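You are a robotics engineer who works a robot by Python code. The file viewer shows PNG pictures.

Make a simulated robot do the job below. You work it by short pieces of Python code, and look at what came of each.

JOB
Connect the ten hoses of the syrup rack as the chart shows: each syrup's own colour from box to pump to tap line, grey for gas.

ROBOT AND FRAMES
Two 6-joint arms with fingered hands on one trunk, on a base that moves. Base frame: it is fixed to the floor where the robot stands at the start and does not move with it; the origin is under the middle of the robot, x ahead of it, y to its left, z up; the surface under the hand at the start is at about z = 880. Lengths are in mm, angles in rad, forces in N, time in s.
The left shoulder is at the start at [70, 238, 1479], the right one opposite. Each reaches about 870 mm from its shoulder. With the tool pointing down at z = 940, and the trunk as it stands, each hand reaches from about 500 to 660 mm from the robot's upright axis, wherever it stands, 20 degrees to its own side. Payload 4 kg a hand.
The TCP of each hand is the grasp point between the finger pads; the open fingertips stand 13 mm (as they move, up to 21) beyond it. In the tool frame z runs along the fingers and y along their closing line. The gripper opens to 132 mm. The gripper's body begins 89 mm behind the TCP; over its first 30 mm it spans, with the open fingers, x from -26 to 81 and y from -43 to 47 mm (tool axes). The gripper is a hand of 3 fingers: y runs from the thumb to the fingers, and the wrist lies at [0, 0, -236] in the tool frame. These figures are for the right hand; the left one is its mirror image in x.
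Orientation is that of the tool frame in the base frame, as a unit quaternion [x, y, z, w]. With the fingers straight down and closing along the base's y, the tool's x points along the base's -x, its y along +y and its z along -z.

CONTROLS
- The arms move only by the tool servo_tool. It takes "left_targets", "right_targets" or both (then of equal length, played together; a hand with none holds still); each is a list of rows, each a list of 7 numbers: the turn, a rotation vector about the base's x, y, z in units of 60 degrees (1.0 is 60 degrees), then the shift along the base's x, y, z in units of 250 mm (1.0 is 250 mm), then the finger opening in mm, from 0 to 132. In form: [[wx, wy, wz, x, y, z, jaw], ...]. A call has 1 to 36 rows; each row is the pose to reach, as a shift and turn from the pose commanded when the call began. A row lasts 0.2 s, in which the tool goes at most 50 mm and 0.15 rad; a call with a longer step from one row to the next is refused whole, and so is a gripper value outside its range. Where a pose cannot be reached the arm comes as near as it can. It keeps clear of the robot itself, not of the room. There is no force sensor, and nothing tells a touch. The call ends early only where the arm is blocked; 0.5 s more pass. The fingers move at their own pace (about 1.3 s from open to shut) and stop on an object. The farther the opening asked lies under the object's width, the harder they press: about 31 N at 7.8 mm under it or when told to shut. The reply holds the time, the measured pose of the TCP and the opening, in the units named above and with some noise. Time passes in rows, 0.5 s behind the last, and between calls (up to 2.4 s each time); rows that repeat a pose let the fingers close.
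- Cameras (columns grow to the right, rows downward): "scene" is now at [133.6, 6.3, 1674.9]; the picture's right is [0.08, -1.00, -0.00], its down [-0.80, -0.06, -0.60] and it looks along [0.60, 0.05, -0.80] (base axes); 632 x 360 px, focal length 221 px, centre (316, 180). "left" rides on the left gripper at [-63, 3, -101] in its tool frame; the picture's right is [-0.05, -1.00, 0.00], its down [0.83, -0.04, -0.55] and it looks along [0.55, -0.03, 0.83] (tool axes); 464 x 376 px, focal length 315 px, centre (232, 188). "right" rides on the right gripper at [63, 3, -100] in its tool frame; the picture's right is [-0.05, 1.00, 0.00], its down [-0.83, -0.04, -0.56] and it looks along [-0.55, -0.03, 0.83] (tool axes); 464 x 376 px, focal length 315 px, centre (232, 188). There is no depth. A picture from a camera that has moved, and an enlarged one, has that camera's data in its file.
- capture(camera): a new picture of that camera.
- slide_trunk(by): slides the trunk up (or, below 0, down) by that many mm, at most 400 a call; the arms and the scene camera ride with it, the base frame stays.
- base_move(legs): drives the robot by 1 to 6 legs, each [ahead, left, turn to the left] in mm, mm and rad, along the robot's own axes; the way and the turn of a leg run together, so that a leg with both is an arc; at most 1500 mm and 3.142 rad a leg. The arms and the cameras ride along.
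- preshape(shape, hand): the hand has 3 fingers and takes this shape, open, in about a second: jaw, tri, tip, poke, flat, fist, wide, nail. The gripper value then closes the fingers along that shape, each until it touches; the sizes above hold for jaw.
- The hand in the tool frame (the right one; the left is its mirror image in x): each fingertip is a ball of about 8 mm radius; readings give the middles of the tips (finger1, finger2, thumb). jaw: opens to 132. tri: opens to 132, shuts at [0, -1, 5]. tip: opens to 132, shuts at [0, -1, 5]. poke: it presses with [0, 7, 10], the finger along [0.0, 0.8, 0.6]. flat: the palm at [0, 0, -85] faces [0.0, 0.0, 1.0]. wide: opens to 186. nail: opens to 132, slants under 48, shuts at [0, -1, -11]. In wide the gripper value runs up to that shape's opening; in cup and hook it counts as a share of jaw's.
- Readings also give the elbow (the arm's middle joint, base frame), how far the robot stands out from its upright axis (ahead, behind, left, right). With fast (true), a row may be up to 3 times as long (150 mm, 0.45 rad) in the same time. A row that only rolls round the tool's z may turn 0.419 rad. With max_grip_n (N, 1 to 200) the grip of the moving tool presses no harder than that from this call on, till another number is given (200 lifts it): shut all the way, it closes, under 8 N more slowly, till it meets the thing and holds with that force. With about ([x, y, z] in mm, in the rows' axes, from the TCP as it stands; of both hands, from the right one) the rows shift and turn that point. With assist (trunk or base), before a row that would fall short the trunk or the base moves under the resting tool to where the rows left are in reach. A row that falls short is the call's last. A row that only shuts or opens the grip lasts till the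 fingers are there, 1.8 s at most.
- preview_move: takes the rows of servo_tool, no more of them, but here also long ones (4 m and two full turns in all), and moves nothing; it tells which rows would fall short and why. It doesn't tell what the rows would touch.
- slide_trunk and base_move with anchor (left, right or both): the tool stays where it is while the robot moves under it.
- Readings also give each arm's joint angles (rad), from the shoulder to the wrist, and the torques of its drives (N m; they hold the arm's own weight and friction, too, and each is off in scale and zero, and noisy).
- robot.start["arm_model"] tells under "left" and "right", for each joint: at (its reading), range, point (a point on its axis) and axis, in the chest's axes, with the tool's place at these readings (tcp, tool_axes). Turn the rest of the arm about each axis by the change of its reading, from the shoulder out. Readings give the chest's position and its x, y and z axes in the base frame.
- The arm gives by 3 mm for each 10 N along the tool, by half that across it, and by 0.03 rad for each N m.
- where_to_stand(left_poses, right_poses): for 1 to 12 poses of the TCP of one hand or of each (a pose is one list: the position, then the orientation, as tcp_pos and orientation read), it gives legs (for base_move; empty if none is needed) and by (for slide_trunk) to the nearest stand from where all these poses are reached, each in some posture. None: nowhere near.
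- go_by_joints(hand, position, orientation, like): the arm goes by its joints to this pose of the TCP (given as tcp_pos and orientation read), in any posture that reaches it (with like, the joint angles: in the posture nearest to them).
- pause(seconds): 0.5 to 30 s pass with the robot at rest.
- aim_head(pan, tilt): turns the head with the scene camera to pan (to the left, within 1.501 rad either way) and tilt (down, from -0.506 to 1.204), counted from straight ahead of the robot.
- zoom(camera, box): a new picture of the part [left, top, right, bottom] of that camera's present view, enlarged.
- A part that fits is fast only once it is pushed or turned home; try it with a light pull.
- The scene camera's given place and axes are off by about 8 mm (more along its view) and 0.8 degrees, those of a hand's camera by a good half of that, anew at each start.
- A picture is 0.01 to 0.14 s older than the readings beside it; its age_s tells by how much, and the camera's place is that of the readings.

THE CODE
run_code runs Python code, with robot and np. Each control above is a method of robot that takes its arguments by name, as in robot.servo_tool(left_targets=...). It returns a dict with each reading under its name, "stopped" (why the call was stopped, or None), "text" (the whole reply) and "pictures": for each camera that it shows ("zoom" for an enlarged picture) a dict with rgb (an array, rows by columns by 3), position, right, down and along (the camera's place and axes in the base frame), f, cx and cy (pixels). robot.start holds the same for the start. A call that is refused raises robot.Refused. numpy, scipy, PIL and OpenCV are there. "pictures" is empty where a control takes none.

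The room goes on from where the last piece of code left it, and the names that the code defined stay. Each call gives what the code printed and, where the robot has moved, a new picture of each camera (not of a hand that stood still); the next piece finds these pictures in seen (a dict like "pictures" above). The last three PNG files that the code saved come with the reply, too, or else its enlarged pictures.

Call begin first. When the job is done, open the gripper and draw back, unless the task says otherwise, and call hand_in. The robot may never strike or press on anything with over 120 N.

Request:
begin()

```text
The code runs in /workdir/runs/start0.
clock: 0.0
left_tcp_pos: [483.1, 187.4, 986.0]
left_orientation: [0.0, 1.0, 0.0, 0.0]
left_finger_gap: 131.7
left_shape: jaw
left_fingertips: [[-11.9, 74.2, 4.8], [12.4, 74.5, 4.4], [0.6, -75.0, 3.7]]
left_joint angles: [0.215, -0.147, 0.0, 1.6, -0.148, -1.815, 1.566]
left_joint torques: [10.95, -2.78, 0.07, 5.69, -0.08, 0.04, 0.0]
left_elbow: [166.4, 191.8, 1175.4]
right_tcp_pos: [405.9, -190.2, 986.1]
right_orientation: [0.0, 1.0, 0.0, -0.001]
right_finger_gap: 132.1
right_shape: jaw
right_fingertips: [[11.6, 75.1, 4.5], [-11.7, 74.2, 5.5], [0.2, -75.1, 4.0]]
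right_joint angles: [-0.021, -0.192, 0.0, 1.88, -0.199, -1.852, -1.63]
right_joint torques: [6.33, -2.63, 0.51, 5.73, -0.06, -0.11, -0.01]
right_elbow: [92.2, -176.1, 1166.9]
trunk travel left (down, up): [-925.0, 15.0]
robot x, y, heading: [-1.6, -0.8, 0.003]
stands out: [570.0, 235.0, 300.0, 302.0]
chest position: [2.8, -0.4, 1479.3]
chest axes: [[1.0, 0.0, -0.002], [0.0, 1.0, 0.0], [0.002, 0.0, 1.0]]
head pan, tilt: [0.079, 0.925]
at 0 s; pictures: scene, right, left
```

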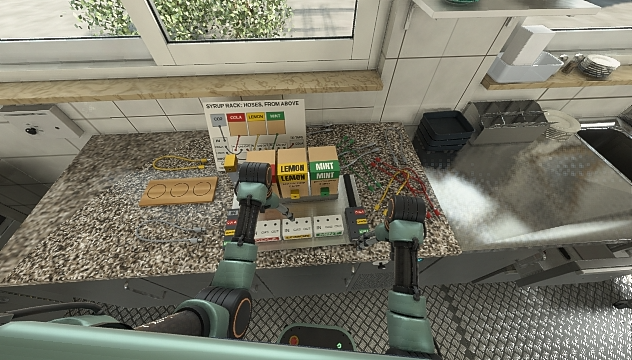

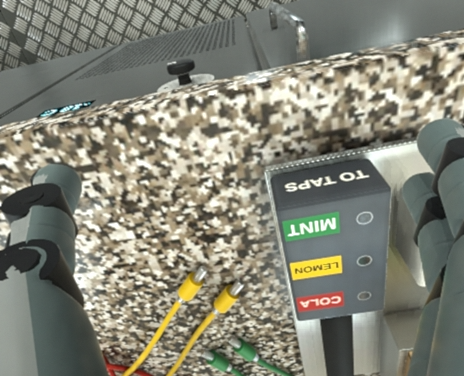

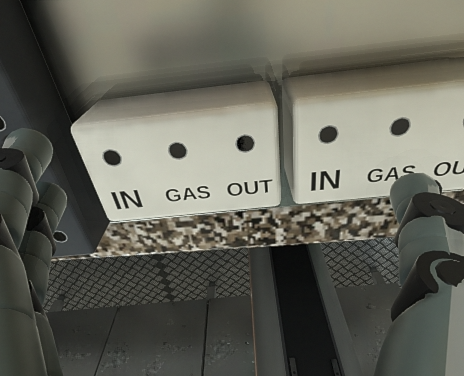

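```python
print(robot.start.keys())
print(robot.start['arm_model'])
import PIL.Image as I
def sv(p,name,s=1):
    im=I.fromarray(np.asarray(p['rgb']).astype(np.uint8))
    if s!=1: im=im.resize((int(im.width*s),int(im.height*s)),I.LANCZOS)
    im.save(name)
Z=[]
for i,b in enumerate([[195,90,320,175],[330,130,460,235],[130,135,290,260]]):
    r=robot.zoom(camera='scene',box=b)
    p=r['pictures']['zoom'];Z.append(p)
    print({k:(v if k!='rgb' else v.shape) for k,v in p.items()})
    sv(p,f'z{i}.png')
```

```text
dict_keys(['stopped', 'text', 'clock', 'left_tcp_pos', 'left_orientation', 'left_finger_gap', 'left_shape', 'left_fingertips', 'left_joint angles', 'left_joint torques', 'left_elbow', 'right_tcp_pos', 'right_orientation', 'right_finger_gap', 'right_shape', 'right_fingertips', 'right_joint angles', 'right_joint torques', 'right_elbow', 'trunk travel left (down, up)', 'robot x, y, heading', 'stands out', 'chest position', 'chest axes', 'head pan, tilt', 'pictures', 'arm_model'])
{'left': {'at': [0.21537, -0.14748, 0.0, 1.60099, -0.14853, -1.81497, 1.56608], 'range': [[-1.15192, 2.96706], [-0.40143, 2.56563], [0.0, 0.0], [0.03491, 2.51327], [-2.86234, 2.86234], [-2.00713, 2.00713], [-3.00197, 3.00197]], 'point': [[67.0, 167.8, 0.6], [67.0, 237.6, 0.6], [87.6, 223.5, -92.3], [164.6, 190.5, -302.6], [269.8, 186.6, -306.6], [477.8, 187.5, -254.1], [477.9, 187.5, -309.1]], 'axis': [[0.0, -1.0, 0.0], [0.9765, 0.0, 0.2156], [0.0, 0.0, 0.0], [-0.0317, -0.9892, 0.1434], [-0.9696, -0.0044, -0.2447], [0.0046, -1.0, -0.0001], [-0.003, -0.0001, 1.0]], 'slides': [False, False, False, False, False, False, False], 'tcp': [478.5, 187.5, -490.4], 'tool_axes': [[-1.0, 0.0, -0.003], [0.0, 1.0, 0.0001], [0.003, 0.0001, -1.0]]}, 'right': {'at': [-0.02077, -0.19111, 0.0, 1.87955, -0.19897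, -1.85214, -1.63066], 'range': [[-1.15192, 2.96706], [-0.40143, 2.56563], [0.0, 0.0], [0.03491, 2.51327], [-2.86234, 2.86234], [-2.00713, 2.00713], [-3.00197, 3.00197]], 'point': [[67.0, -167.9, 0.6], [67.0, -237.7, 0.6], [65.3, -219.5, -93.8], [91.1, -176.8, -314.6], [196.4, -177.2, -314.5], [401.9, -189.6, -254.3], [402.0, -189.6, -309.3]], 'axis': [[0.0, -1.0, 0.0], [-0.9998, 0.0, 0.0188], [0.0, 0.0, 0.0], [-0.0036, -0.9818, -0.19], [0.9581, -0.0578, 0.2804], [-0.0601, -0.9982, -0.0004], [0.0029, 0.0002, -1.0]], 'slides': [False, False, False, False, False, False, False], 'tcp': [402.6, -189.6, -490.7], 'tool_axes': [[-1.0, 0.0003, -0.0029], [0.0003, 1.0, 0.0002], [0.0029, 0.0002, -1.0]]}}
{'position': array([ 133.6,    6.3, 1674.9]), 'right': array([ 7.79e-02, -9.97e-01, -1.00e-04]), 'down': array([-0.7972, -0.0622, -0.6004]), 'along': array([ 0.5986,  0.0469, -0.7997]), 'f': 937.8, 'cx': 563.8, 'cy': 381.2, 'age_s': 0.049, 'rgb': (360, 632, 3)}
{'position': array([ 133.6,    6.3, 1674.9]), 'right': array([ 7.79e-02, -9.97e-01, -1.00e-04]), 'down': array([-0.7972, -0.0622, -0.6004]), 'along': array([ 0.5986,  0.0469, -0.7997]), 'f': 759.1, 'cx': 45.1, 'cy': 171.4, 'age_s': 0.049, 'rgb': (360, 632, 3)}
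{'position': array([ 133.6,    6.3, 1674.9]), 'right': array([ 7.79e-02, -9.97e-01, -1.00e-04]), 'down': array([-0.7972, -0.0622, -0.6004]), 'along': array([ 0.5986,  0.0469, -0.7997]), 'f': 637.7, 'cx': 621.3, 'cy': 129.6, 'age_s': 0.049, 'rgb': (360, 632, 3)}
at 0 s; pictures: z0.png, z1.png, z2.png
```

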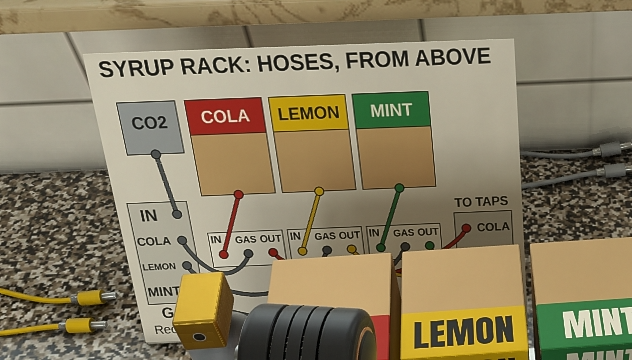

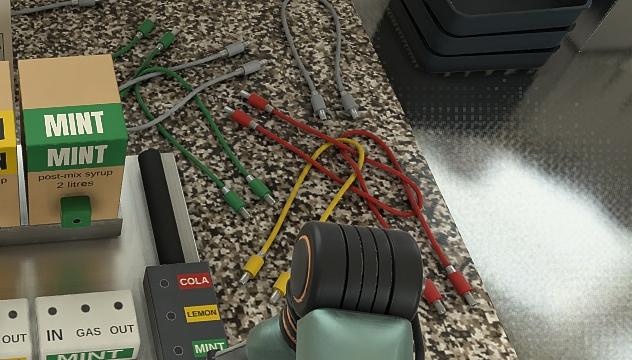

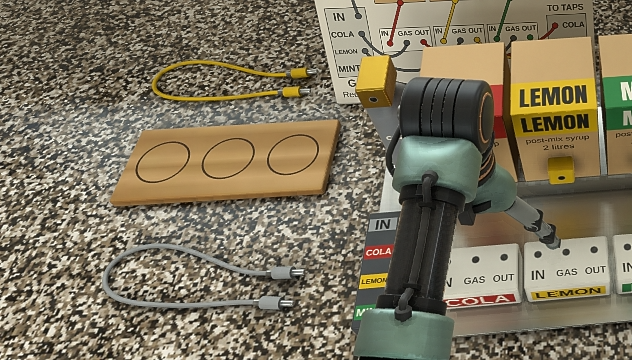

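```python
from scipy.spatial.transform import Rotation as Rot
import cv2, json
np.set_printoptions(precision=3,suppress=True,linewidth=160)
S=dict(robot.start)
def upd(r):
    for k,v in r.items():
        if k!='pictures': S[k]=v
    return r
def pos(h): return np.array(S[h+'_tcp_pos'],float)
def ori(h): return Rot.from_quat(S[h+'_orientation'])
JAW={'left':132.,'right':132.}
def mkrows(p0,R0,wps,jaw0,step=45.,rstep=0.13):
    # wps: list of (p,R,jaw); relative to p0,R0
    rows=[];pp,RR,jj=p0,R0,jaw0
    for w in wps:
        p,R,j=w[:3]
        p=pp if p is None else np.array(p,float); R=RR if R is None else R; j=jj if j is None else j
        st=w[3] if len(w)>3 else step
        dr=(R*RR.inv()).as_rotvec()
        n=int(max(1,np.ceil(np.linalg.norm(p-pp)/st),np.ceil(np.linalg.norm(dr)/rstep)))
        for i in range(1,n+1):
            f=i/n
            Ri=Rot.from_rotvec(dr*f)*RR
            rows.append(list((Ri*R0.inv()).as_rotvec()/(np.pi/3))+list((pp+(p-pp)*f-p0)/250)+[float(j)])
        pp,RR,jj=p,R,j
    return rows
def mv(h,p=None,R=None,jaw=None,step=45.,via=(),quiet=False,**kw):
    p0,R0=pos(h),ori(h)
    rows=mkrows(p0,R0,list(via)+[(p,R,jaw)],JAW[h],step)
    if len(rows)>36: raise Exception('too long %d'%len(rows))
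    r=upd(robot.servo_tool(**{h+'_targets':rows},**kw))
    JAW[h]=rows[-1][6]
    if not quiet or r['stopped']: print(h,pos(h),np.array(S[h+'_orientation']),'gap',S[h+'_finger_gap'],'stopped',r['stopped'])
    return r
r=mv('left',[430,300,1150],via=[([470,187,1150],None,None)])
print(r['text'])
r=mv('right',[380,-420,1150],via=[([400,-190,1150],None,None)])
print(r['text'])
```

```text
left [ 476.   186.  1034.8] [0. 1. 0. 0.] gap 131.7 stopped None
clock: 1.6
left_tcp_pos: [476.0, 186.0, 1034.8]
left_orientation: [0.0, 1.0, 0.0, 0.0]
left_finger_gap: 131.7
left_shape: jaw
left_fingertips: [[-11.9, 74.2, 4.8], [12.4, 74.5, 4.4], [0.6, -75.0, 3.7]]
left_joint angles: [0.236, -0.169, 0.0, 1.73, -0.18, -1.962, 1.541]
left_joint torques: [11.48, -3.38, 0.0, 5.55, -0.13, -0.05, -0.04]
left_elbow: [173.9, 183.4, 1178.0]
left hand out of reach, approached as far as the arm can: row 2 (row 2: the arm would meet the robot's body; short by 35.0 mm and 0.0 rad)
right_tcp_pos: [406.0, -190.2, 986.2]
right_orientation: [0.0, 1.0, 0.0, -0.001]
right_finger_gap: 132.1
right_shape: jaw
right_fingertips: [[11.6, 75.1, 4.5], [-11.7, 74.2, 5.5], [0.2, -75.1, 4.0]]
right_joint angles: [-0.019, -0.19, 0.0, 1.88, -0.199, -1.854, -1.63]
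right_joint torques: [6.28, -2.62, 0.47, 5.66, -0.06, -0.1, -0.01]
right_elbow: [92.0, -176.2, 1163.6]
left joints allow a turn about the tool's z of: [4.538, -1.396]
trunk travel left (down, up): [-925.0, 15.0]
robot x, y, heading: [-1.6, -0.8, 0.003]
stands out: [565.0, 235.0, 301.0, 302.0]
chest position: [2.8, -0.4, 1479.3]
chest axes: [[1.0, 0.0, -0.002], [0.0, 1.0, -0.0001], [0.002, 0.0001, 1.0]]
head pan, tilt: [0.079, 0.925]
right [ 405.1 -189.4  992.6] [ 0.     1.     0.    -0.001] gap 132.1 stopped None
clock: 2.6
left_tcp_pos: [476.2, 185.8, 1035.0]
left_orientation: [0.0, 1.0, 0.0, 0.0]
left_finger_gap: 131.7
left_shape: jaw
left_fingertips: [[-11.9, 74.2, 4.8], [12.4, 74.5, 4.4], [0.6, -75.0, 3.7]]
left_joint angles: [0.236, -0.169, 0.0, 1.73, -0.178, -1.963, 1.541]
left_joint torques: [10.95, -2.92, 0.15, 5.57, -0.09, 0.02, -0.01]
left_elbow: [171.5, 184.0, 1181.0]
right_tcp_pos: [405.1, -189.4, 992.6]
right_orientation: [0.0, 1.0, 0.0, -0.001]
right_finger_gap: 132.1
right_shape: jaw
right_fingertips: [[11.6, 75.1, 4.5], [-11.7, 74.2, 5.5], [0.2, -75.1, 4.0]]
right_joint angles: [-0.019, -0.194, 0.0, 1.897, -0.202, -1.871, -1.635]
right_joint torques: [5.87, -2.94, 0.46, 5.87, -0.11, -0.16, -0.04]
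right_elbow: [93.9, -178.2, 1163.3]
right hand out of reach, approached as far as the arm can: row 1 (row 1: the arm would meet the robot's body; short by 36.0 mm and 0.0 rad)
right joints allow a turn about the tool's z of: [4.538, -1.222]
trunk travel left (down, up): [-925.0, 15.0]
robot x, y, heading: [-1.6, -0.8, 0.003]
stands out: [565.0, 235.0, 301.0, 302.0]
chest position: [2.8, -0.5, 1479.3]
chest axes: [[1.0, 0.0, -0.002], [0.0, 1.0, 0.0], [0.002, 0.0, 1.0]]
head pan, tilt: [0.079, 0.925]
at 3 s; pictures: scene, right, left
```

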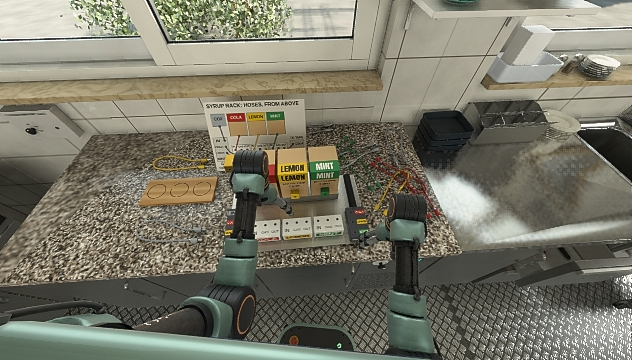

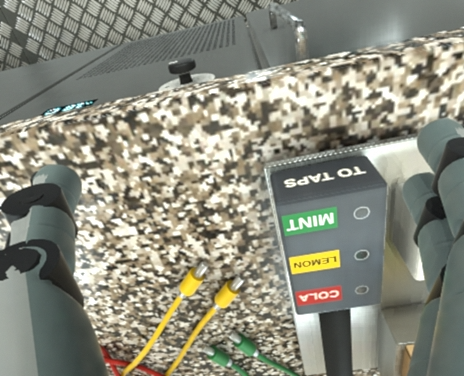

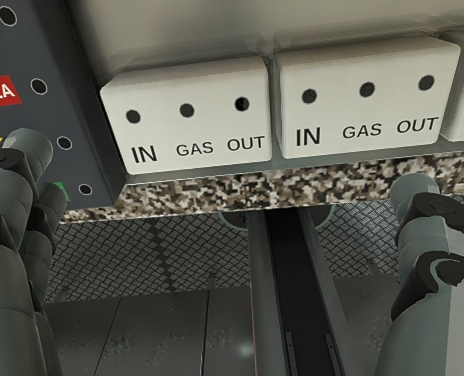

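```python
from scipy.optimize import least_squares
AM=robot.start['arm_model']
def fk(h,q,pts=False):
    m=AM[h]; R=np.eye(3); t=np.zeros(3); P=[]
    for i in range(7):
        p=np.array(m['point'][i]); P.append(R@p+t)
        a=np.array(m['axis'][i])
        if np.linalg.norm(a)<.5: continue
        Ri=Rot.from_rotvec(a/np.linalg.norm(a)*(q[i]-m['at'][i])).as_matrix()
        t=t+R@(p-Ri@p); R=R@Ri
    p=R@np.array(m['tcp'])+t
    Rt=R@np.array(m['tool_axes']).T
    if pts: return p,Rt,np.array(P)
    return p,Rt
def chest(): return np.array(S['chest position']),np.array(S['chest axes']).T
for h in ['left','right']:
    c,C=chest(); p,Rt=fk(h,S[h+'_joint angles']); print(C@p+c,pos(h))
def zm(cam,box,name=None):
    p=robot.zoom(camera=cam,box=[float(b) for b in box])['pictures']['zoom']
    if name: sv(p,name)
    return p
a=zm('right',[170,255,260,330],'z0.png')
b=zm('scene',[270,175,375,250],'z1.png')
c=zm('scene',[320,110,425,170],'z2.png')
print(a['rgb'].shape,a['f'])
```

```text
[ 475.709  186.631 1036.746] [ 476.2  185.8 1035. ]
[ 403.727 -190.162  993.84 ] [ 405.1 -189.4  992.6]
(376, 464, 3) 1579.2
at 3 s; pictures: z0.png, z1.png, z2.png
```

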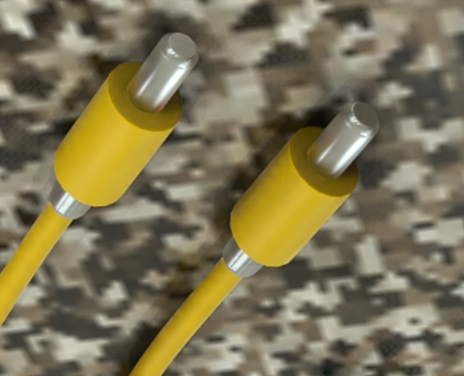

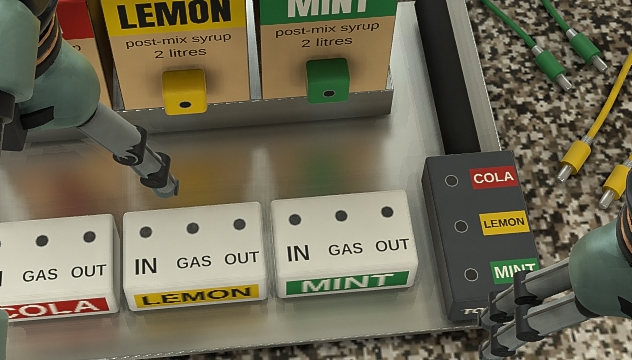

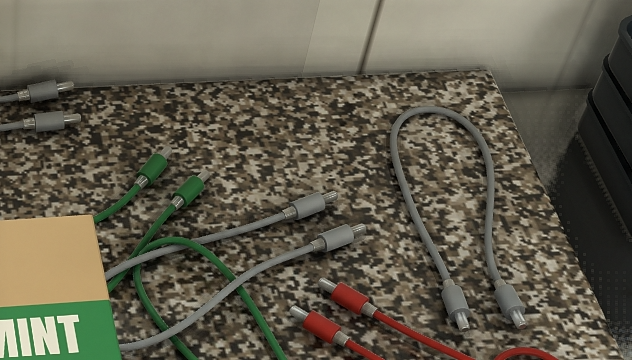

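```python
JI=[0,1,3,4,5,6]
def ik(h,p,R,q0=None,c=None,C=None,margin=0.0):
    if c is None: c,C=chest()
    m=AM[h]
    pl=C.T@(np.array(p,float)-c); Rl=C.T@R.as_matrix()
    q0=np.array(S[h+'_joint angles'] if q0 is None else q0,float)
    lo=np.array([m['range'][i][0] for i in JI])+margin; hi=np.array([m['range'][i][1] for i in JI])-margin
    def f(x):
        q=np.zeros(7); q[JI]=x
        a,b=fk(h,q)
        return np.r_[(a-pl),200*Rot.from_matrix(b@Rl.T).as_rotvec()]
    s=least_squares(f,np.clip(q0[JI],lo+1e-4,hi-1e-4),bounds=(lo,hi),max_nfev=60)
    q=np.zeros(7); q[JI]=s.x
    return q,np.linalg.norm(s.fun)
def Rtool(h,d,cam):
    # d: finger direction; cam: side on which the camera stands
    z=np.array(d,float); z/=np.linalg.norm(z)
    x=np.array(cam,float); x-=z*(x@z); x/=np.linalg.norm(x)
    if h=='left': x=-x
    return Rot.from_matrix(np.c_[x,np.cross(z,x),z])
def pv(h,p,R,jaw=None,via=()):
    rows=mkrows(pos(h),ori(h),list(via)+[(p,R,jaw)],JAW[h],step=150,rstep=.4)
    r=robot.preview_move(**{h+'_targets':rows})
    return r
import time
t=time.time()
for tilt in [0,20,45,70,90]:
    a=np.radians(tilt); d=[np.sin(a),0,-np.cos(a)]
    R=Rtool('right',d,[-np.cos(a),0,-np.sin(a)])
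    for x in [350,450,550,650,750,850]:
        q,e=ik('right',[x,-200,920],R)
        print(tilt,x,q,round(e,1))
print(time.time()-t)
print(pv('right',[450,-420,1000],ori('right'))['text'])
print(pv('left',[476,450,1030],ori('left'))['text'])
```

```text
0 350 [-0.209 -0.147  0.     1.854 -0.144 -1.642 -1.612] 0.0
0 450 [ 0.106 -0.105  0.     1.529 -0.105 -1.635 -1.566] 0.0
0 550 [ 0.455 -0.076  0.     1.051 -0.069 -1.508 -1.533] 0.0
0 650 [ 0.957 -0.057  0.     0.188 -0.036 -1.08  -1.509] 18.7
0 750 [ 0.984 -0.05   0.     0.188 -0.029 -0.903 -1.519] 82.9
0 850 [ 1.005 -0.044  0.     0.188 -0.024 -0.749 -1.526] 152.5
20 350 [-0.463 -0.178  0.     2.001 -0.132 -1.183 -1.651] 0.0
20 450 [-0.147 -0.131  0.     1.754 -0.121 -1.256 -1.596] 0.0
20 550 [ 0.171 -0.095  0.     1.404 -0.1   -1.227 -1.554] 0.0
20 650 [ 0.553 -0.069  0.     0.851 -0.078 -1.057 -1.518] 0.0
20 750 [ 0.934 -0.054  0.     0.188 -0.063 -0.664 -1.497] 41.0
20 850 [ 0.961 -0.046  0.     0.188 -0.049 -0.538 -1.511] 115.9
45 350 [-0.683 -0.163  0.     1.934 -0.037 -0.465 -1.7  ] 0.0
45 450 [-0.385 -0.134  0.     1.774 -0.092 -0.602 -1.619] 0.0
45 550 [-0.079 -0.104  0.     1.513 -0.112 -0.649 -1.561] 0.0
45 650 [ 0.256 -0.079  0.     1.117 -0.123 -0.589 -1.509] 0.0
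45 750 [ 0.822 -0.058  0.     0.188 -0.252 -0.225 -1.323] 8.3
45 850 [ 0.887 -0.048  0.     0.188 -0.141 -0.225 -1.432] 88.4
70 350 [-0.68  -0.113  0.     1.61  -0.129  0.292 -1.555] 0.0
70 450 [-0.428 -0.103  0.     1.502 -0.056  0.148 -1.618] 0.0
70 550 [-0.144 -0.087  0.     1.283  0.21   0.085 -1.866] 0.0
70 650 [ 0.197 -0.071  0.     0.896  0.275  0.135 -1.904] 0.0
70 750 [ 0.685 -0.056  0.     0.188  0.144  0.306 -1.735] 22.4
70 850 [ 0.803 -0.047  0.     0.188  0.237  0.122 -1.822] 92.8
90 350 [-0.505 -0.081  0.     1.173 -0.05   0.902 -1.611] 0.0
90 450 [-0.275 -0.076  0.     1.059 -0.029  0.786 -1.624] 0.0
90 550 [ 0.027 -0.067  0.     0.772  0.002  0.772 -1.64 ] 0.0
90 650 [ 0.467 -0.058  0.     0.188  0.033  0.869 -1.643] 13.7
90 750 [ 0.618 -0.052  0.     0.188  0.045  0.59  -1.646] 58.7
90 850 [ 0.746 -0.046  0.     0.188  0.057  0.364 -1.651] 118.0
2.3660993576049805
every row is in reach
right fingertips at the last pose, as now bent (base frame): [[439.0, -347.0, 995.0], [463.0, -347.0, 995.0], [451.0, -496.0, 996.0]]
every row is in reach
left fingertips at the last pose, as now bent (base frame): [[490.0, 525.0, 1024.0], [466.0, 525.0, 1024.0], [478.0, 376.0, 1025.0]]
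at 3 s; pictures: scene
```

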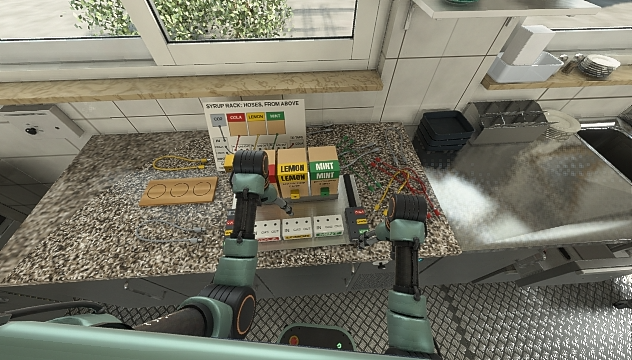

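```python
def ray(p,u,v):
    d=np.array(p['along'])+np.array(p['right'])*(u-p['cx'])/p['f']+np.array(p['down'])*(v-p['cy'])/p['f']
    return np.array(p['position'],float),d/np.linalg.norm(d)
def onz(p,u,v,z):
    o,d=ray(p,u,v); return o+d*(z-o[2])/d[2]
def proj(p,X):
    w=np.array(X,float)-np.array(p['position']); z=w@np.array(p['along'])
    return np.array([p['cx']+p['f']*(w@np.array(p['right']))/z,p['cy']+p['f']*(w@np.array(p['down']))/z]).T
def tri(rs):
    A=np.zeros((3,3));b=np.zeros(3)
    for o,d in rs:
        M=np.eye(3)-np.outer(d,d);A+=M;b+=M@o
    X=np.linalg.solve(A,b)
    return X,[round(float(np.linalg.norm(np.cross(X-o,d))),2) for o,d in rs]
sc=seen['scene']
for n,uv in dict(edgeL=(100,278),edgeR=(458,252),back=(400,124),board=(140,205),board2=(216,177),trayFR=(368,243),trayBR=(352,175),backL=(100,135)).items(): print(n,onz(sc,*uv,880))
def Rt(h,tilt,yaw=0,camtop=False):
    a=np.radians(tilt); d=np.array([np.sin(a),0,-np.cos(a)]); c=np.array([-np.cos(a),0,-np.sin(a)])
    if camtop: c=-c
    return Rot.from_euler('z',yaw,degrees=True)*Rtool(h,d,c)
r=mv('left',[400,560,1060],Rt('left',15,0,True),via=[([440,400,1030],None,None)])
r=mv('right',[380,-560,1040],Rt('right',15,0,False),via=[([410,-400,995],None,None)])
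```

```text
edgeL [260.319 746.568 880.   ]
edgeR [ 444.667 -483.204  880.   ]
back [1151.776 -380.938  880.   ]
board [543.043 769.211 880.   ]
board2 [710.404 506.515 880.   ]
trayFR [ 453.122 -161.562  880.   ]
trayBR [ 769.958 -108.772  880.   ]
backL [ 937.025 1217.443  880.   ]
left [ 476.1  185.8 1034.9] [0. 1. 0. 0.] gap 131.7 stopped stopped in row 1 (right hand): the arm was blocked (arm near the robot's body); the commanded pose is now the measured one
right [ 387.2 -528.6 1027.3] [ 0.001  0.995 -0.001  0.103] gap 132.1 stopped None
at 6 s; pictures: scene, right
```

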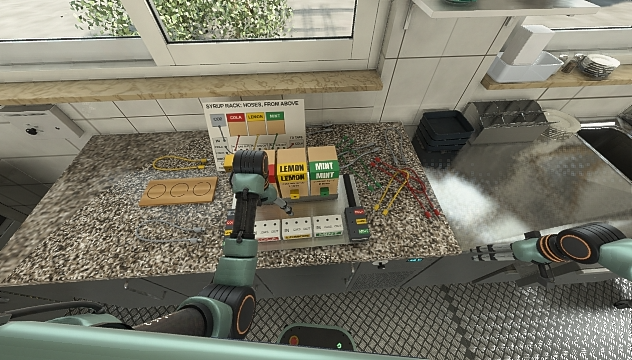

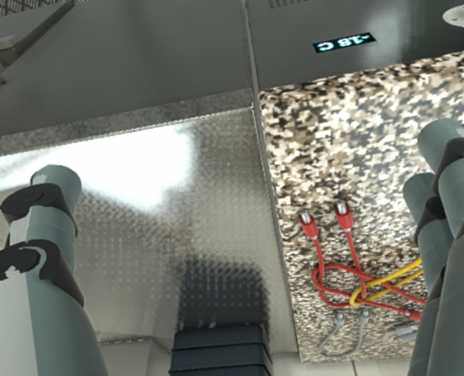

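```python
print(r['text'])
r=mv('left',[400,580,1040],Rt('left',15,0,True),via=[([460,400,1030],None,None)])
print(r['text'])
```

```text
clock: 6.0
left_tcp_pos: [478.0, 186.1, 1035.2]
left_orientation: [0.0, 1.0, 0.0, 0.0]
left_finger_gap: 131.7
left_shape: jaw
left_fingertips: [[-11.9, 74.2, 4.8], [12.4, 74.5, 4.4], [0.6, -75.0, 3.7]]
left_joint angles: [0.236, -0.169, 0.0, 1.73, -0.176, -1.963, 1.543]
left_joint torques: [11.5, -2.54, 0.06, 5.2, 0.0, 0.08, 0.04]
left_elbow: [172.9, 184.0, 1179.3]
right_tcp_pos: [387.2, -528.6, 1027.3]
right_orientation: [0.001, 0.995, -0.001, 0.103]
right_finger_gap: 132.1
right_shape: jaw
right_fingertips: [[11.6, 75.1, 4.5], [-11.7, 74.2, 5.5], [0.2, -75.1, 4.0]]
right_joint angles: [-0.681, 1.564, 0.0, 1.77, 1.319, -0.709, -1.253]
right_joint torques: [5.73, 10.6, 0.45, 0.6, -0.13, -0.02, -0.02]
right_elbow: [91.0, -559.0, 1455.6]
right hand out of reach, approached as far as the arm can: row 9 (row 9: the arm can't take that pose from this posture; short by 36.0 mm and 0.052 rad)
right joints allow a turn about the tool's z of: [4.189, -1.745]
trunk travel left (down, up): [-925.0, 15.0]
robot x, y, heading: [-1.6, -0.8, 0.003]
stands out: [565.0, 235.0, 299.0, 619.0]
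chest position: [3.1, -2.6, 1479.2]
chest axes: [[1.0, 0.0001, -0.0018], [-0.0001, 1.0, 0.0015], [0.0018, -0.0015, 1.0]]
head pan, tilt: [0.079, 0.925]
left [ 404.1  571.4 1040.2] [-0.001  0.993 -0.001  0.122] gap 131.7 stopped None
clock: 8.8
left_tcp_pos: [404.1, 571.4, 1040.2]
left_orientation: [-0.001, 0.993, -0.001, 0.122]
left_finger_gap: 131.7
left_shape: jaw
left_fingertips: [[-11.9, 74.2, 4.8], [12.4, 74.5, 4.4], [0.6, -75.0, 3.7]]
left_joint angles: [-0.653, 1.569, 0.0, 1.627, 1.499, -0.674, 1.662]
left_joint torques: [6.83, 11.75, 0.11, 0.26, -0.19, 0.17, 0.01]
left_elbow: [95.2, 557.2, 1458.8]
left hand out of reach, approached as far as the arm can: row 10 (row 10: the arm can't take that pose from this posture; short by 13.0 mm and 0.017 rad)
right_tcp_pos: [386.7, -526.3, 1028.8]
right_orientation: [0.002, 0.995, -0.002, 0.104]
right_finger_gap: 132.1
right_shape: jaw
right_fingertips: [[11.6, 75.1, 4.5], [-11.7, 74.2, 5.5], [0.2, -75.1, 4.0]]
right_joint angles: [-0.684, 1.566, 0.0, 1.77, 1.321, -0.703, -1.253]
right_joint torques: [4.88, 10.62, 0.4, 0.42, -0.08, 0.09, 0.0]
right_elbow: [90.9, -557.9, 1460.7]
left joints allow a turn about the tool's z of: [4.538, -1.222]
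trunk travel left (down, up): [-925.0, 15.0]
robot x, y, heading: [-1.5, -0.8, 0.003]
stands out: [458.0, 235.0, 654.0, 617.0]
chest position: [2.3, -0.7, 1479.9]
chest axes: [[1.0, -0.0002, -0.0011], [0.0002, 1.0, -0.0002], [0.0011, 0.0002, 1.0]]
head pan, tilt: [0.079, 0.925]
at 9 s; pictures: scene, left
```

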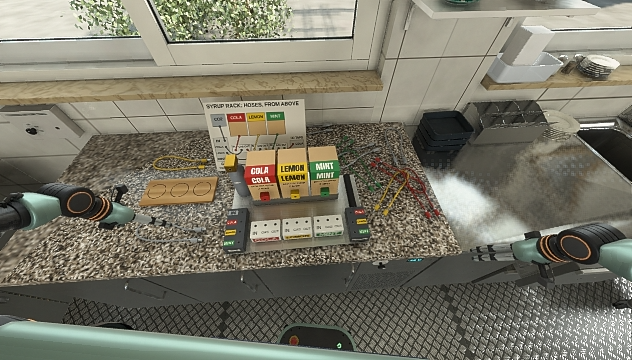

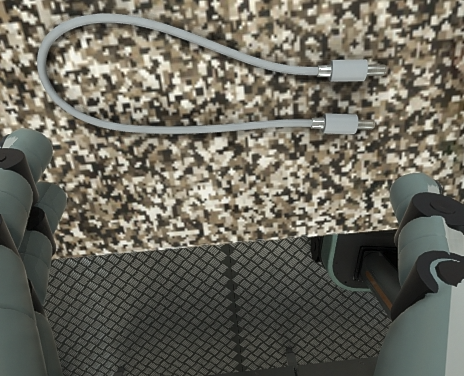

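```python
def mosaic(cam,box,nx,ny,name=None):
    # stitched enlargement
    l,t,r_,b=box; W,H=(632,360) if cam=='scene' else (464,376)
    ps=[]
    for j in range(ny):
        for i in range(nx):
            ps.append(zm(cam,[l+(r_-l)*i/nx,t+(b-t)*j/ny,l+(r_-l)*(i+1)/nx,t+(b-t)*(j+1)/ny]))
    f=max(p['f'] for p in ps); f0=221 if cam=='scene' else 315
    s=f/f0
    cx=(W/2-l)*s; cy=(H/2-t)*s
    w=int((r_-l)*s); h=int((b-t)*s)
    out=np.zeros((h,w,3),np.uint8)
    for p in ps:
        k=f/p['f']; M=np.array([[k,0,cx-k*p['cx']],[0,k,cy-k*p['cy']]])
        im=cv2.warpAffine(np.ascontiguousarray(p['rgb']),M,(w,h),flags=cv2.INTER_LINEAR,borderMode=cv2.BORDER_REPLICATE)
        m=cv2.warpAffine(np.ones(p['rgb'].shape[:2],np.uint8),M,(w,h),flags=cv2.INTER_NEAREST)>0
        out[m]=im[m]
    P=dict(ps[0]); P.update(rgb=out,f=f,cx=cx,cy=cy)
    if name: sv(P,name)
    return P
M1=mosaic('scene',[200,140,400,260],2,2,'z0.png')
M2=mosaic('scene',[290,110,490,230],2,2,'z1.png')
M3=mosaic('scene',[195,90,315,180],2,2,'z2.png')
print(M1['rgb'].shape,M1['f'],M1['cx'],M1['cy'])
```

```text
(721, 1202, 3) 1328.5 697.3122171945702 240.45248868778282
at 9 s; pictures: z0.png, z1.png, z2.png
```

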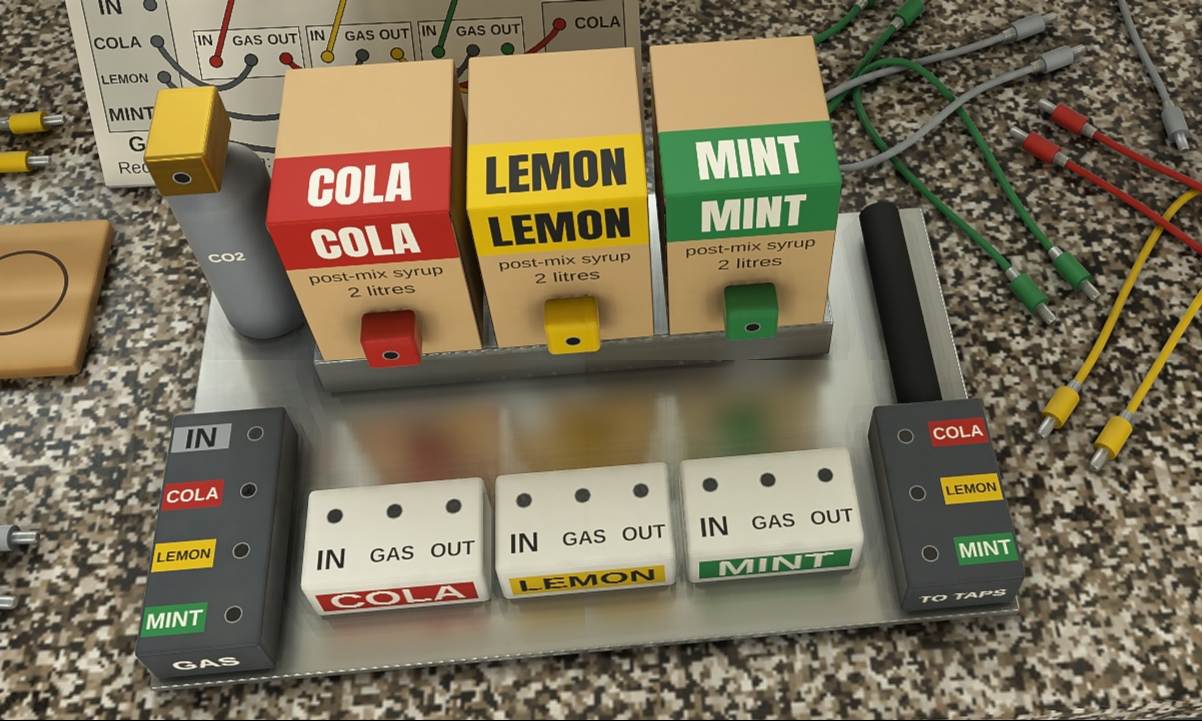

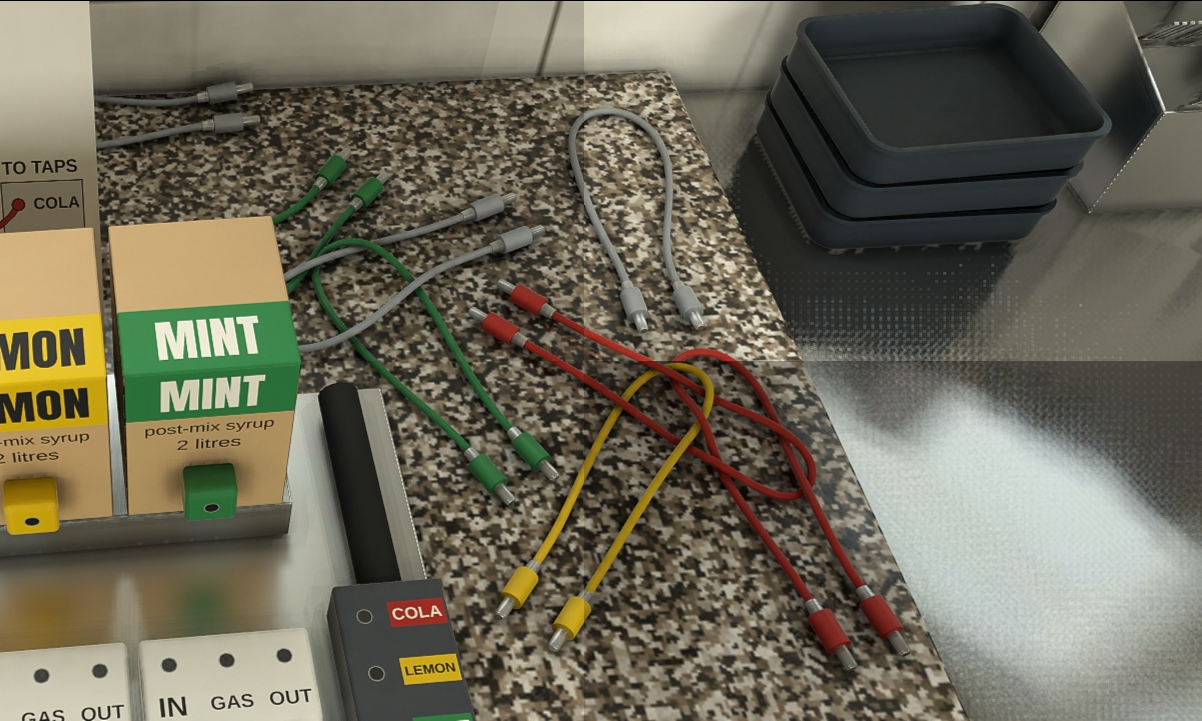

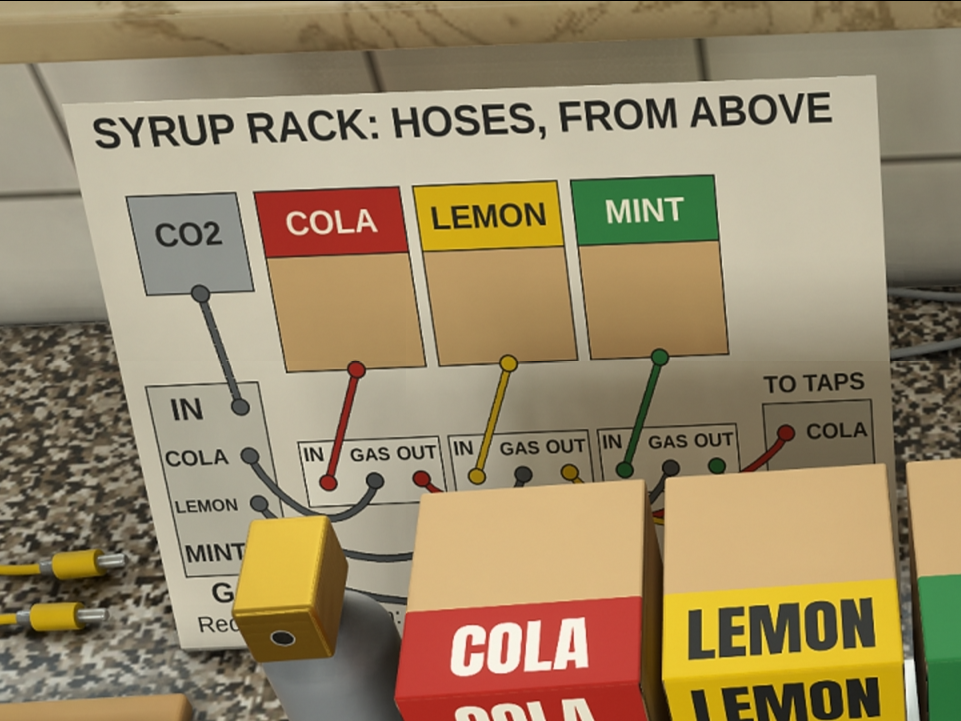

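```python
import datetime
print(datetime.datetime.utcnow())
def grip(h,j,n=1,**kw):
    r=upd(robot.servo_tool(**{h+'_targets':[[0,0,0,0,0,0,float(j)]]*n},**kw)); JAW[h]=j
    return r
ims=[]
for sh in ['tri','tip','nail','jaw']:
    r=upd(robot.preshape(shape=sh,hand='left'))
    print(sh,S['left_finger_gap'],S['left_fingertips'])
    for j in [40,15]:
        r=grip('left',j)
        print(j,S['left_finger_gap'],S['left_fingertips'])
    ims.append(robot.capture(camera='left')['pictures']['left']['rgb'])
I.fromarray(np.vstack([np.hstack(ims[:2]),np.hstack(ims[2:])])).save('z0.png')
print(r['text'])
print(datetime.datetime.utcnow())
```

```text
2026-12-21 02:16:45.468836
tri 131.7 [[-11.9, 74.2, 4.8], [12.4, 74.5, 4.4], [0.6, -75.0, 3.7]]
40 40.6 [[-11.9, 27.5, 4.7], [12.2, 28.3, 4.6], [0.2, -29.9, 3.9]]
15 15.6 [[-11.8, 14.4, 5.3], [11.8, 14.5, 5.2], [0.4, -16.3, 3.8]]
tip 131.6 [[-11.6, 72.0, 6.7], [11.9, 71.8, 5.8], [0.0, -73.8, 4.7]]
40 39.5 [[-11.6, 27.0, 5.5], [12.3, 26.5, 4.3], [0.1, -27.8, 3.4]]
15 15.3 [[-11.8, 14.0, 5.5], [11.4, 13.9, 4.8], [-0.8, -15.0, 4.3]]
nail 131.4 [[-11.7, 72.1, 5.8], [12.0, 71.8, 6.1], [0.2, -73.3, 5.0]]
40 40.0 [[-12.0, 29.0, -10.4], [12.5, 27.7, -11.7], [-0.1, -28.3, -11.8]]
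15 13.3 [[-12.0, 13.2, -12.1], [11.7, 12.7, -11.7], [0.2, -15.3, -13.3]]
jaw 131.4 [[-12.3, 73.0, 6.5], [12.0, 74.0, 6.3], [-0.2, -72.3, 5.2]]
40 41.1 [[-12.2, 27.6, 4.8], [11.6, 26.8, 5.0], [0.4, -31.5, 4.0]]
15 13.8 [[-11.7, 14.7, 5.2], [11.8, 14.2, 5.6], [0.5, -15.6, 4.2]]
clock: 26.8
left_tcp_pos: [404.1, 571.1, 1040.1]
left_orientation: [-0.001, 0.993, 0.0, 0.121]
left_finger_gap: 13.8
left_shape: jaw
left_fingertips: [[-11.7, 14.7, 5.2], [11.8, 14.2, 5.6], [0.5, -15.6, 4.2]]
left_joint angles: [-0.651, 1.567, 0.0, 1.628, 1.497, -0.677, 1.663]
left_joint torques: [6.35, 12.04, 0.22, 0.0, -0.07, 0.27, -0.01]
left_elbow: [93.0, 558.4, 1461.6]
right_tcp_pos: [387.0, -526.3, 1028.5]
right_orientation: [0.002, 0.995, -0.002, 0.103]
right_finger_gap: 132.1
right_shape: jaw
right_fingertips: [[11.6, 75.1, 4.5], [-11.7, 74.2, 5.5], [0.2, -75.1, 4.0]]
right_joint angles: [-0.684, 1.566, 0.0, 1.768, 1.321, -0.703, -1.253]
right_joint torques: [5.26, 11.02, 0.49, 0.37, -0.08, 0.07, -0.01]
right_elbow: [90.9, -557.9, 1460.7]
left joints allow a turn about the tool's z of: [4.538, -1.222]
trunk travel left (down, up): [-925.0, 15.0]
robot x, y, heading: [-1.6, -0.8, 0.003]
stands out: [458.0, 235.0, 631.0, 617.0]
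chest position: [2.0, 0.3, 1480.5]
chest axes: [[1.0, 0.0, -0.0015], [0.0, 1.0, -0.0001], [0.0015, 0.0001, 1.0]]
head pan, tilt: [0.079, 0.925]
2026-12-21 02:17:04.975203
at 27 s; pictures: scene, left, z0.png
```

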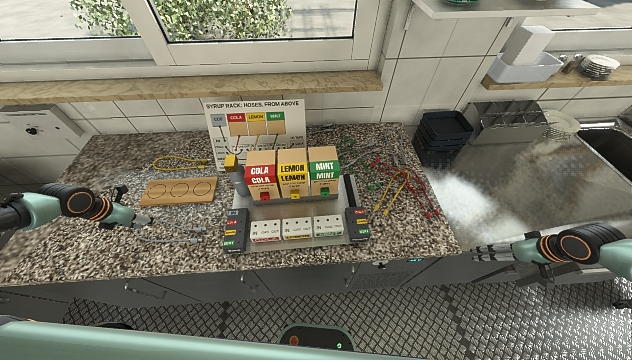

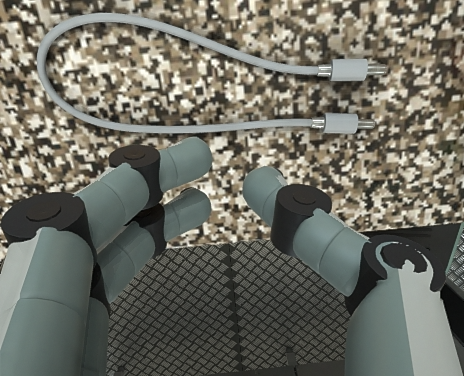

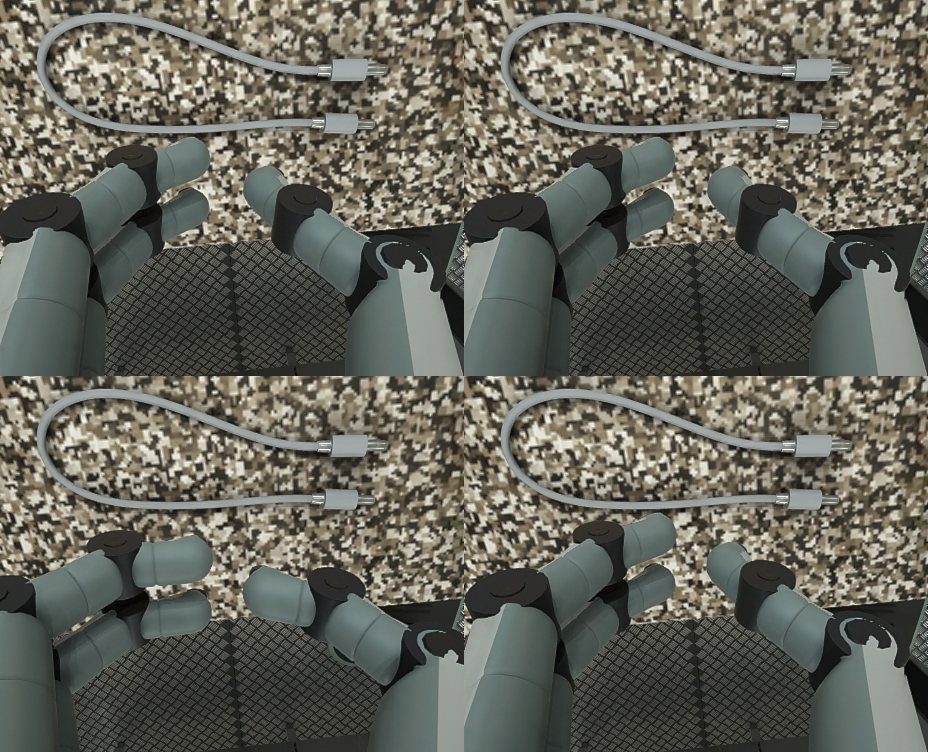

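```python
def cap(cam): 
    r=robot.capture(camera=cam); return r['pictures'][cam]
def base(legs,**kw):
    r=upd(robot.base_move(legs=[[float(x) for x in l] for l in legs],**kw)); print('base',S['robot x, y, heading'],r['stopped']); return r
def trunk(by,**kw):
    r=upd(robot.slide_trunk(by=float(by),**kw)); print('chest',S['chest position'],r['stopped']); return r
def short(r):
    return [l for l in r['text'].split('\n') if 'reach' in l or 'stopped' in l or 'blocked' in l]
def mv(h,p=None,R=None,jaw=None,step=45.,via=(),quiet=False,check=True,rstep=0.13,**kw):
    p0,R0=pos(h),ori(h)
    rows=mkrows(p0,R0,list(via)+[(p,R,jaw)],JAW[h],step,rstep)
    if len(rows)>36: raise Exception('too long %d'%len(rows))
    if check:
        t=robot.preview_move(**{h+'_targets':rows})['text']
        if 'every row is in reach' not in t: raise Exception(t)
    r=upd(robot.servo_tool(**{h+'_targets':rows},**kw))
    JAW[h]=rows[-1][6]
    if not quiet or r['stopped'] or short(r): print(h,pos(h),'q',np.array(S[h+'_joint angles']),'gap',S[h+'_finger_gap'],r['stopped'] or '',*short(r))
    return r
SC=[cap('scene')]
grip('left',132)
base([[0,0,0.148]])
print(pos('left'),pos('right'))
SC.append(cap('scene'))
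r=robot.capture(camera='left'); print(r.keys()); print(r['text'])
print({k:v for k,v in r['pictures']['left'].items() if k!='rgb'})
```

```text
base [-2.7, 3.6, 0.144] None
[ 316.   622.6 1040.3] [ 460.1 -464.9 1028.3]
dict_keys(['stopped', 'text', 'taken', 'pictures'])
taken
{'position': array([ 351.7,  630.2, 1151.9]), 'right': array([ 0.196, -0.981,  0.011]), 'down': array([-0.924, -0.181,  0.337]), 'along': array([-0.328, -0.076, -0.942]), 'f': 315.0, 'cx': 232.0, 'cy': 188.0, 'age_s': 0.045}
at 30 s; pictures: scene, right, left
```

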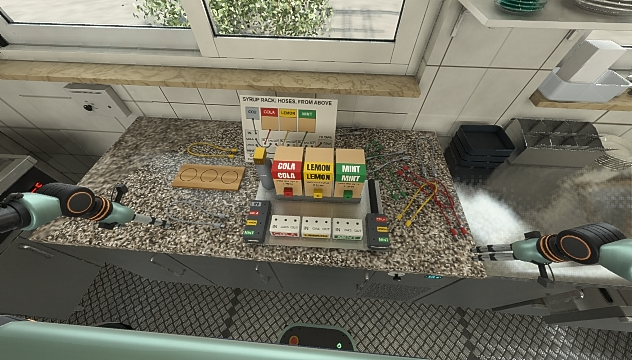

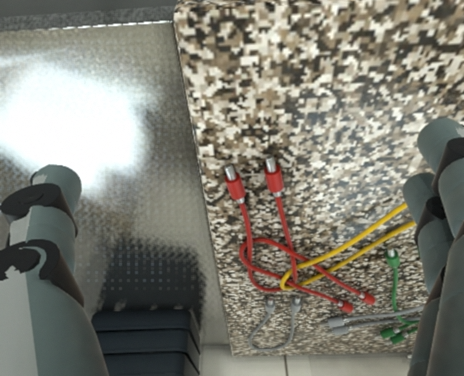

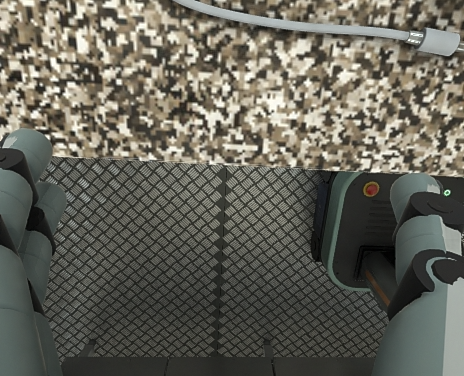

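```python
pp=[(334,516),(394,511),(453,506),(524,500),(582,495),(641,490),(710,485),(768,480),(825,475)]
X=np.array([onz(M1,*p,925) for p in pp]); print(X)
d=X[0]-X[-1]; print(np.arctan2(-d[0],d[1]))
for pp in ([(255,433),(248,491),(241,550),(232,614)],[(905,436),(917,493),(930,553)]):
    X=np.array([onz(M1,*p,935) for p in pp]); print(X); d=X[0]-X[-1]; print(np.arctan2(d[1],d[0]))
robot.aim_head(pan=0,tilt=0.95)
M4=mosaic('scene',[200,140,400,260],2,2,'z0.png')
M5=mosaic('scene',[60,120,260,240],2,2,'z1.png')
```

```text
[[467.609 255.416 925.   ]
 [473.735 219.543 925.   ]
 [479.843 184.106 925.   ]
 [487.222 141.227 925.   ]
 [493.349 106.019 925.   ]
 [499.554  70.018 925.   ]
 [506.273  27.645 925.   ]
 [512.493  -8.111 925.   ]
 [518.696 -43.424 925.   ]]
0.16931609534555261
[[514.895 315.296 935.   ]
 [475.326 308.475 935.   ]
 [437.35  301.856 935.   ]
 [398.46  295.896 935.   ]]
0.16510278656512994
[[ 544.551  -92.311  935.   ]
 [ 505.76   -98.987  935.   ]
 [ 467.242 -105.837  935.   ]]
0.17320557359646369
at 31 s; pictures: scene, z0.png, z1.png
```

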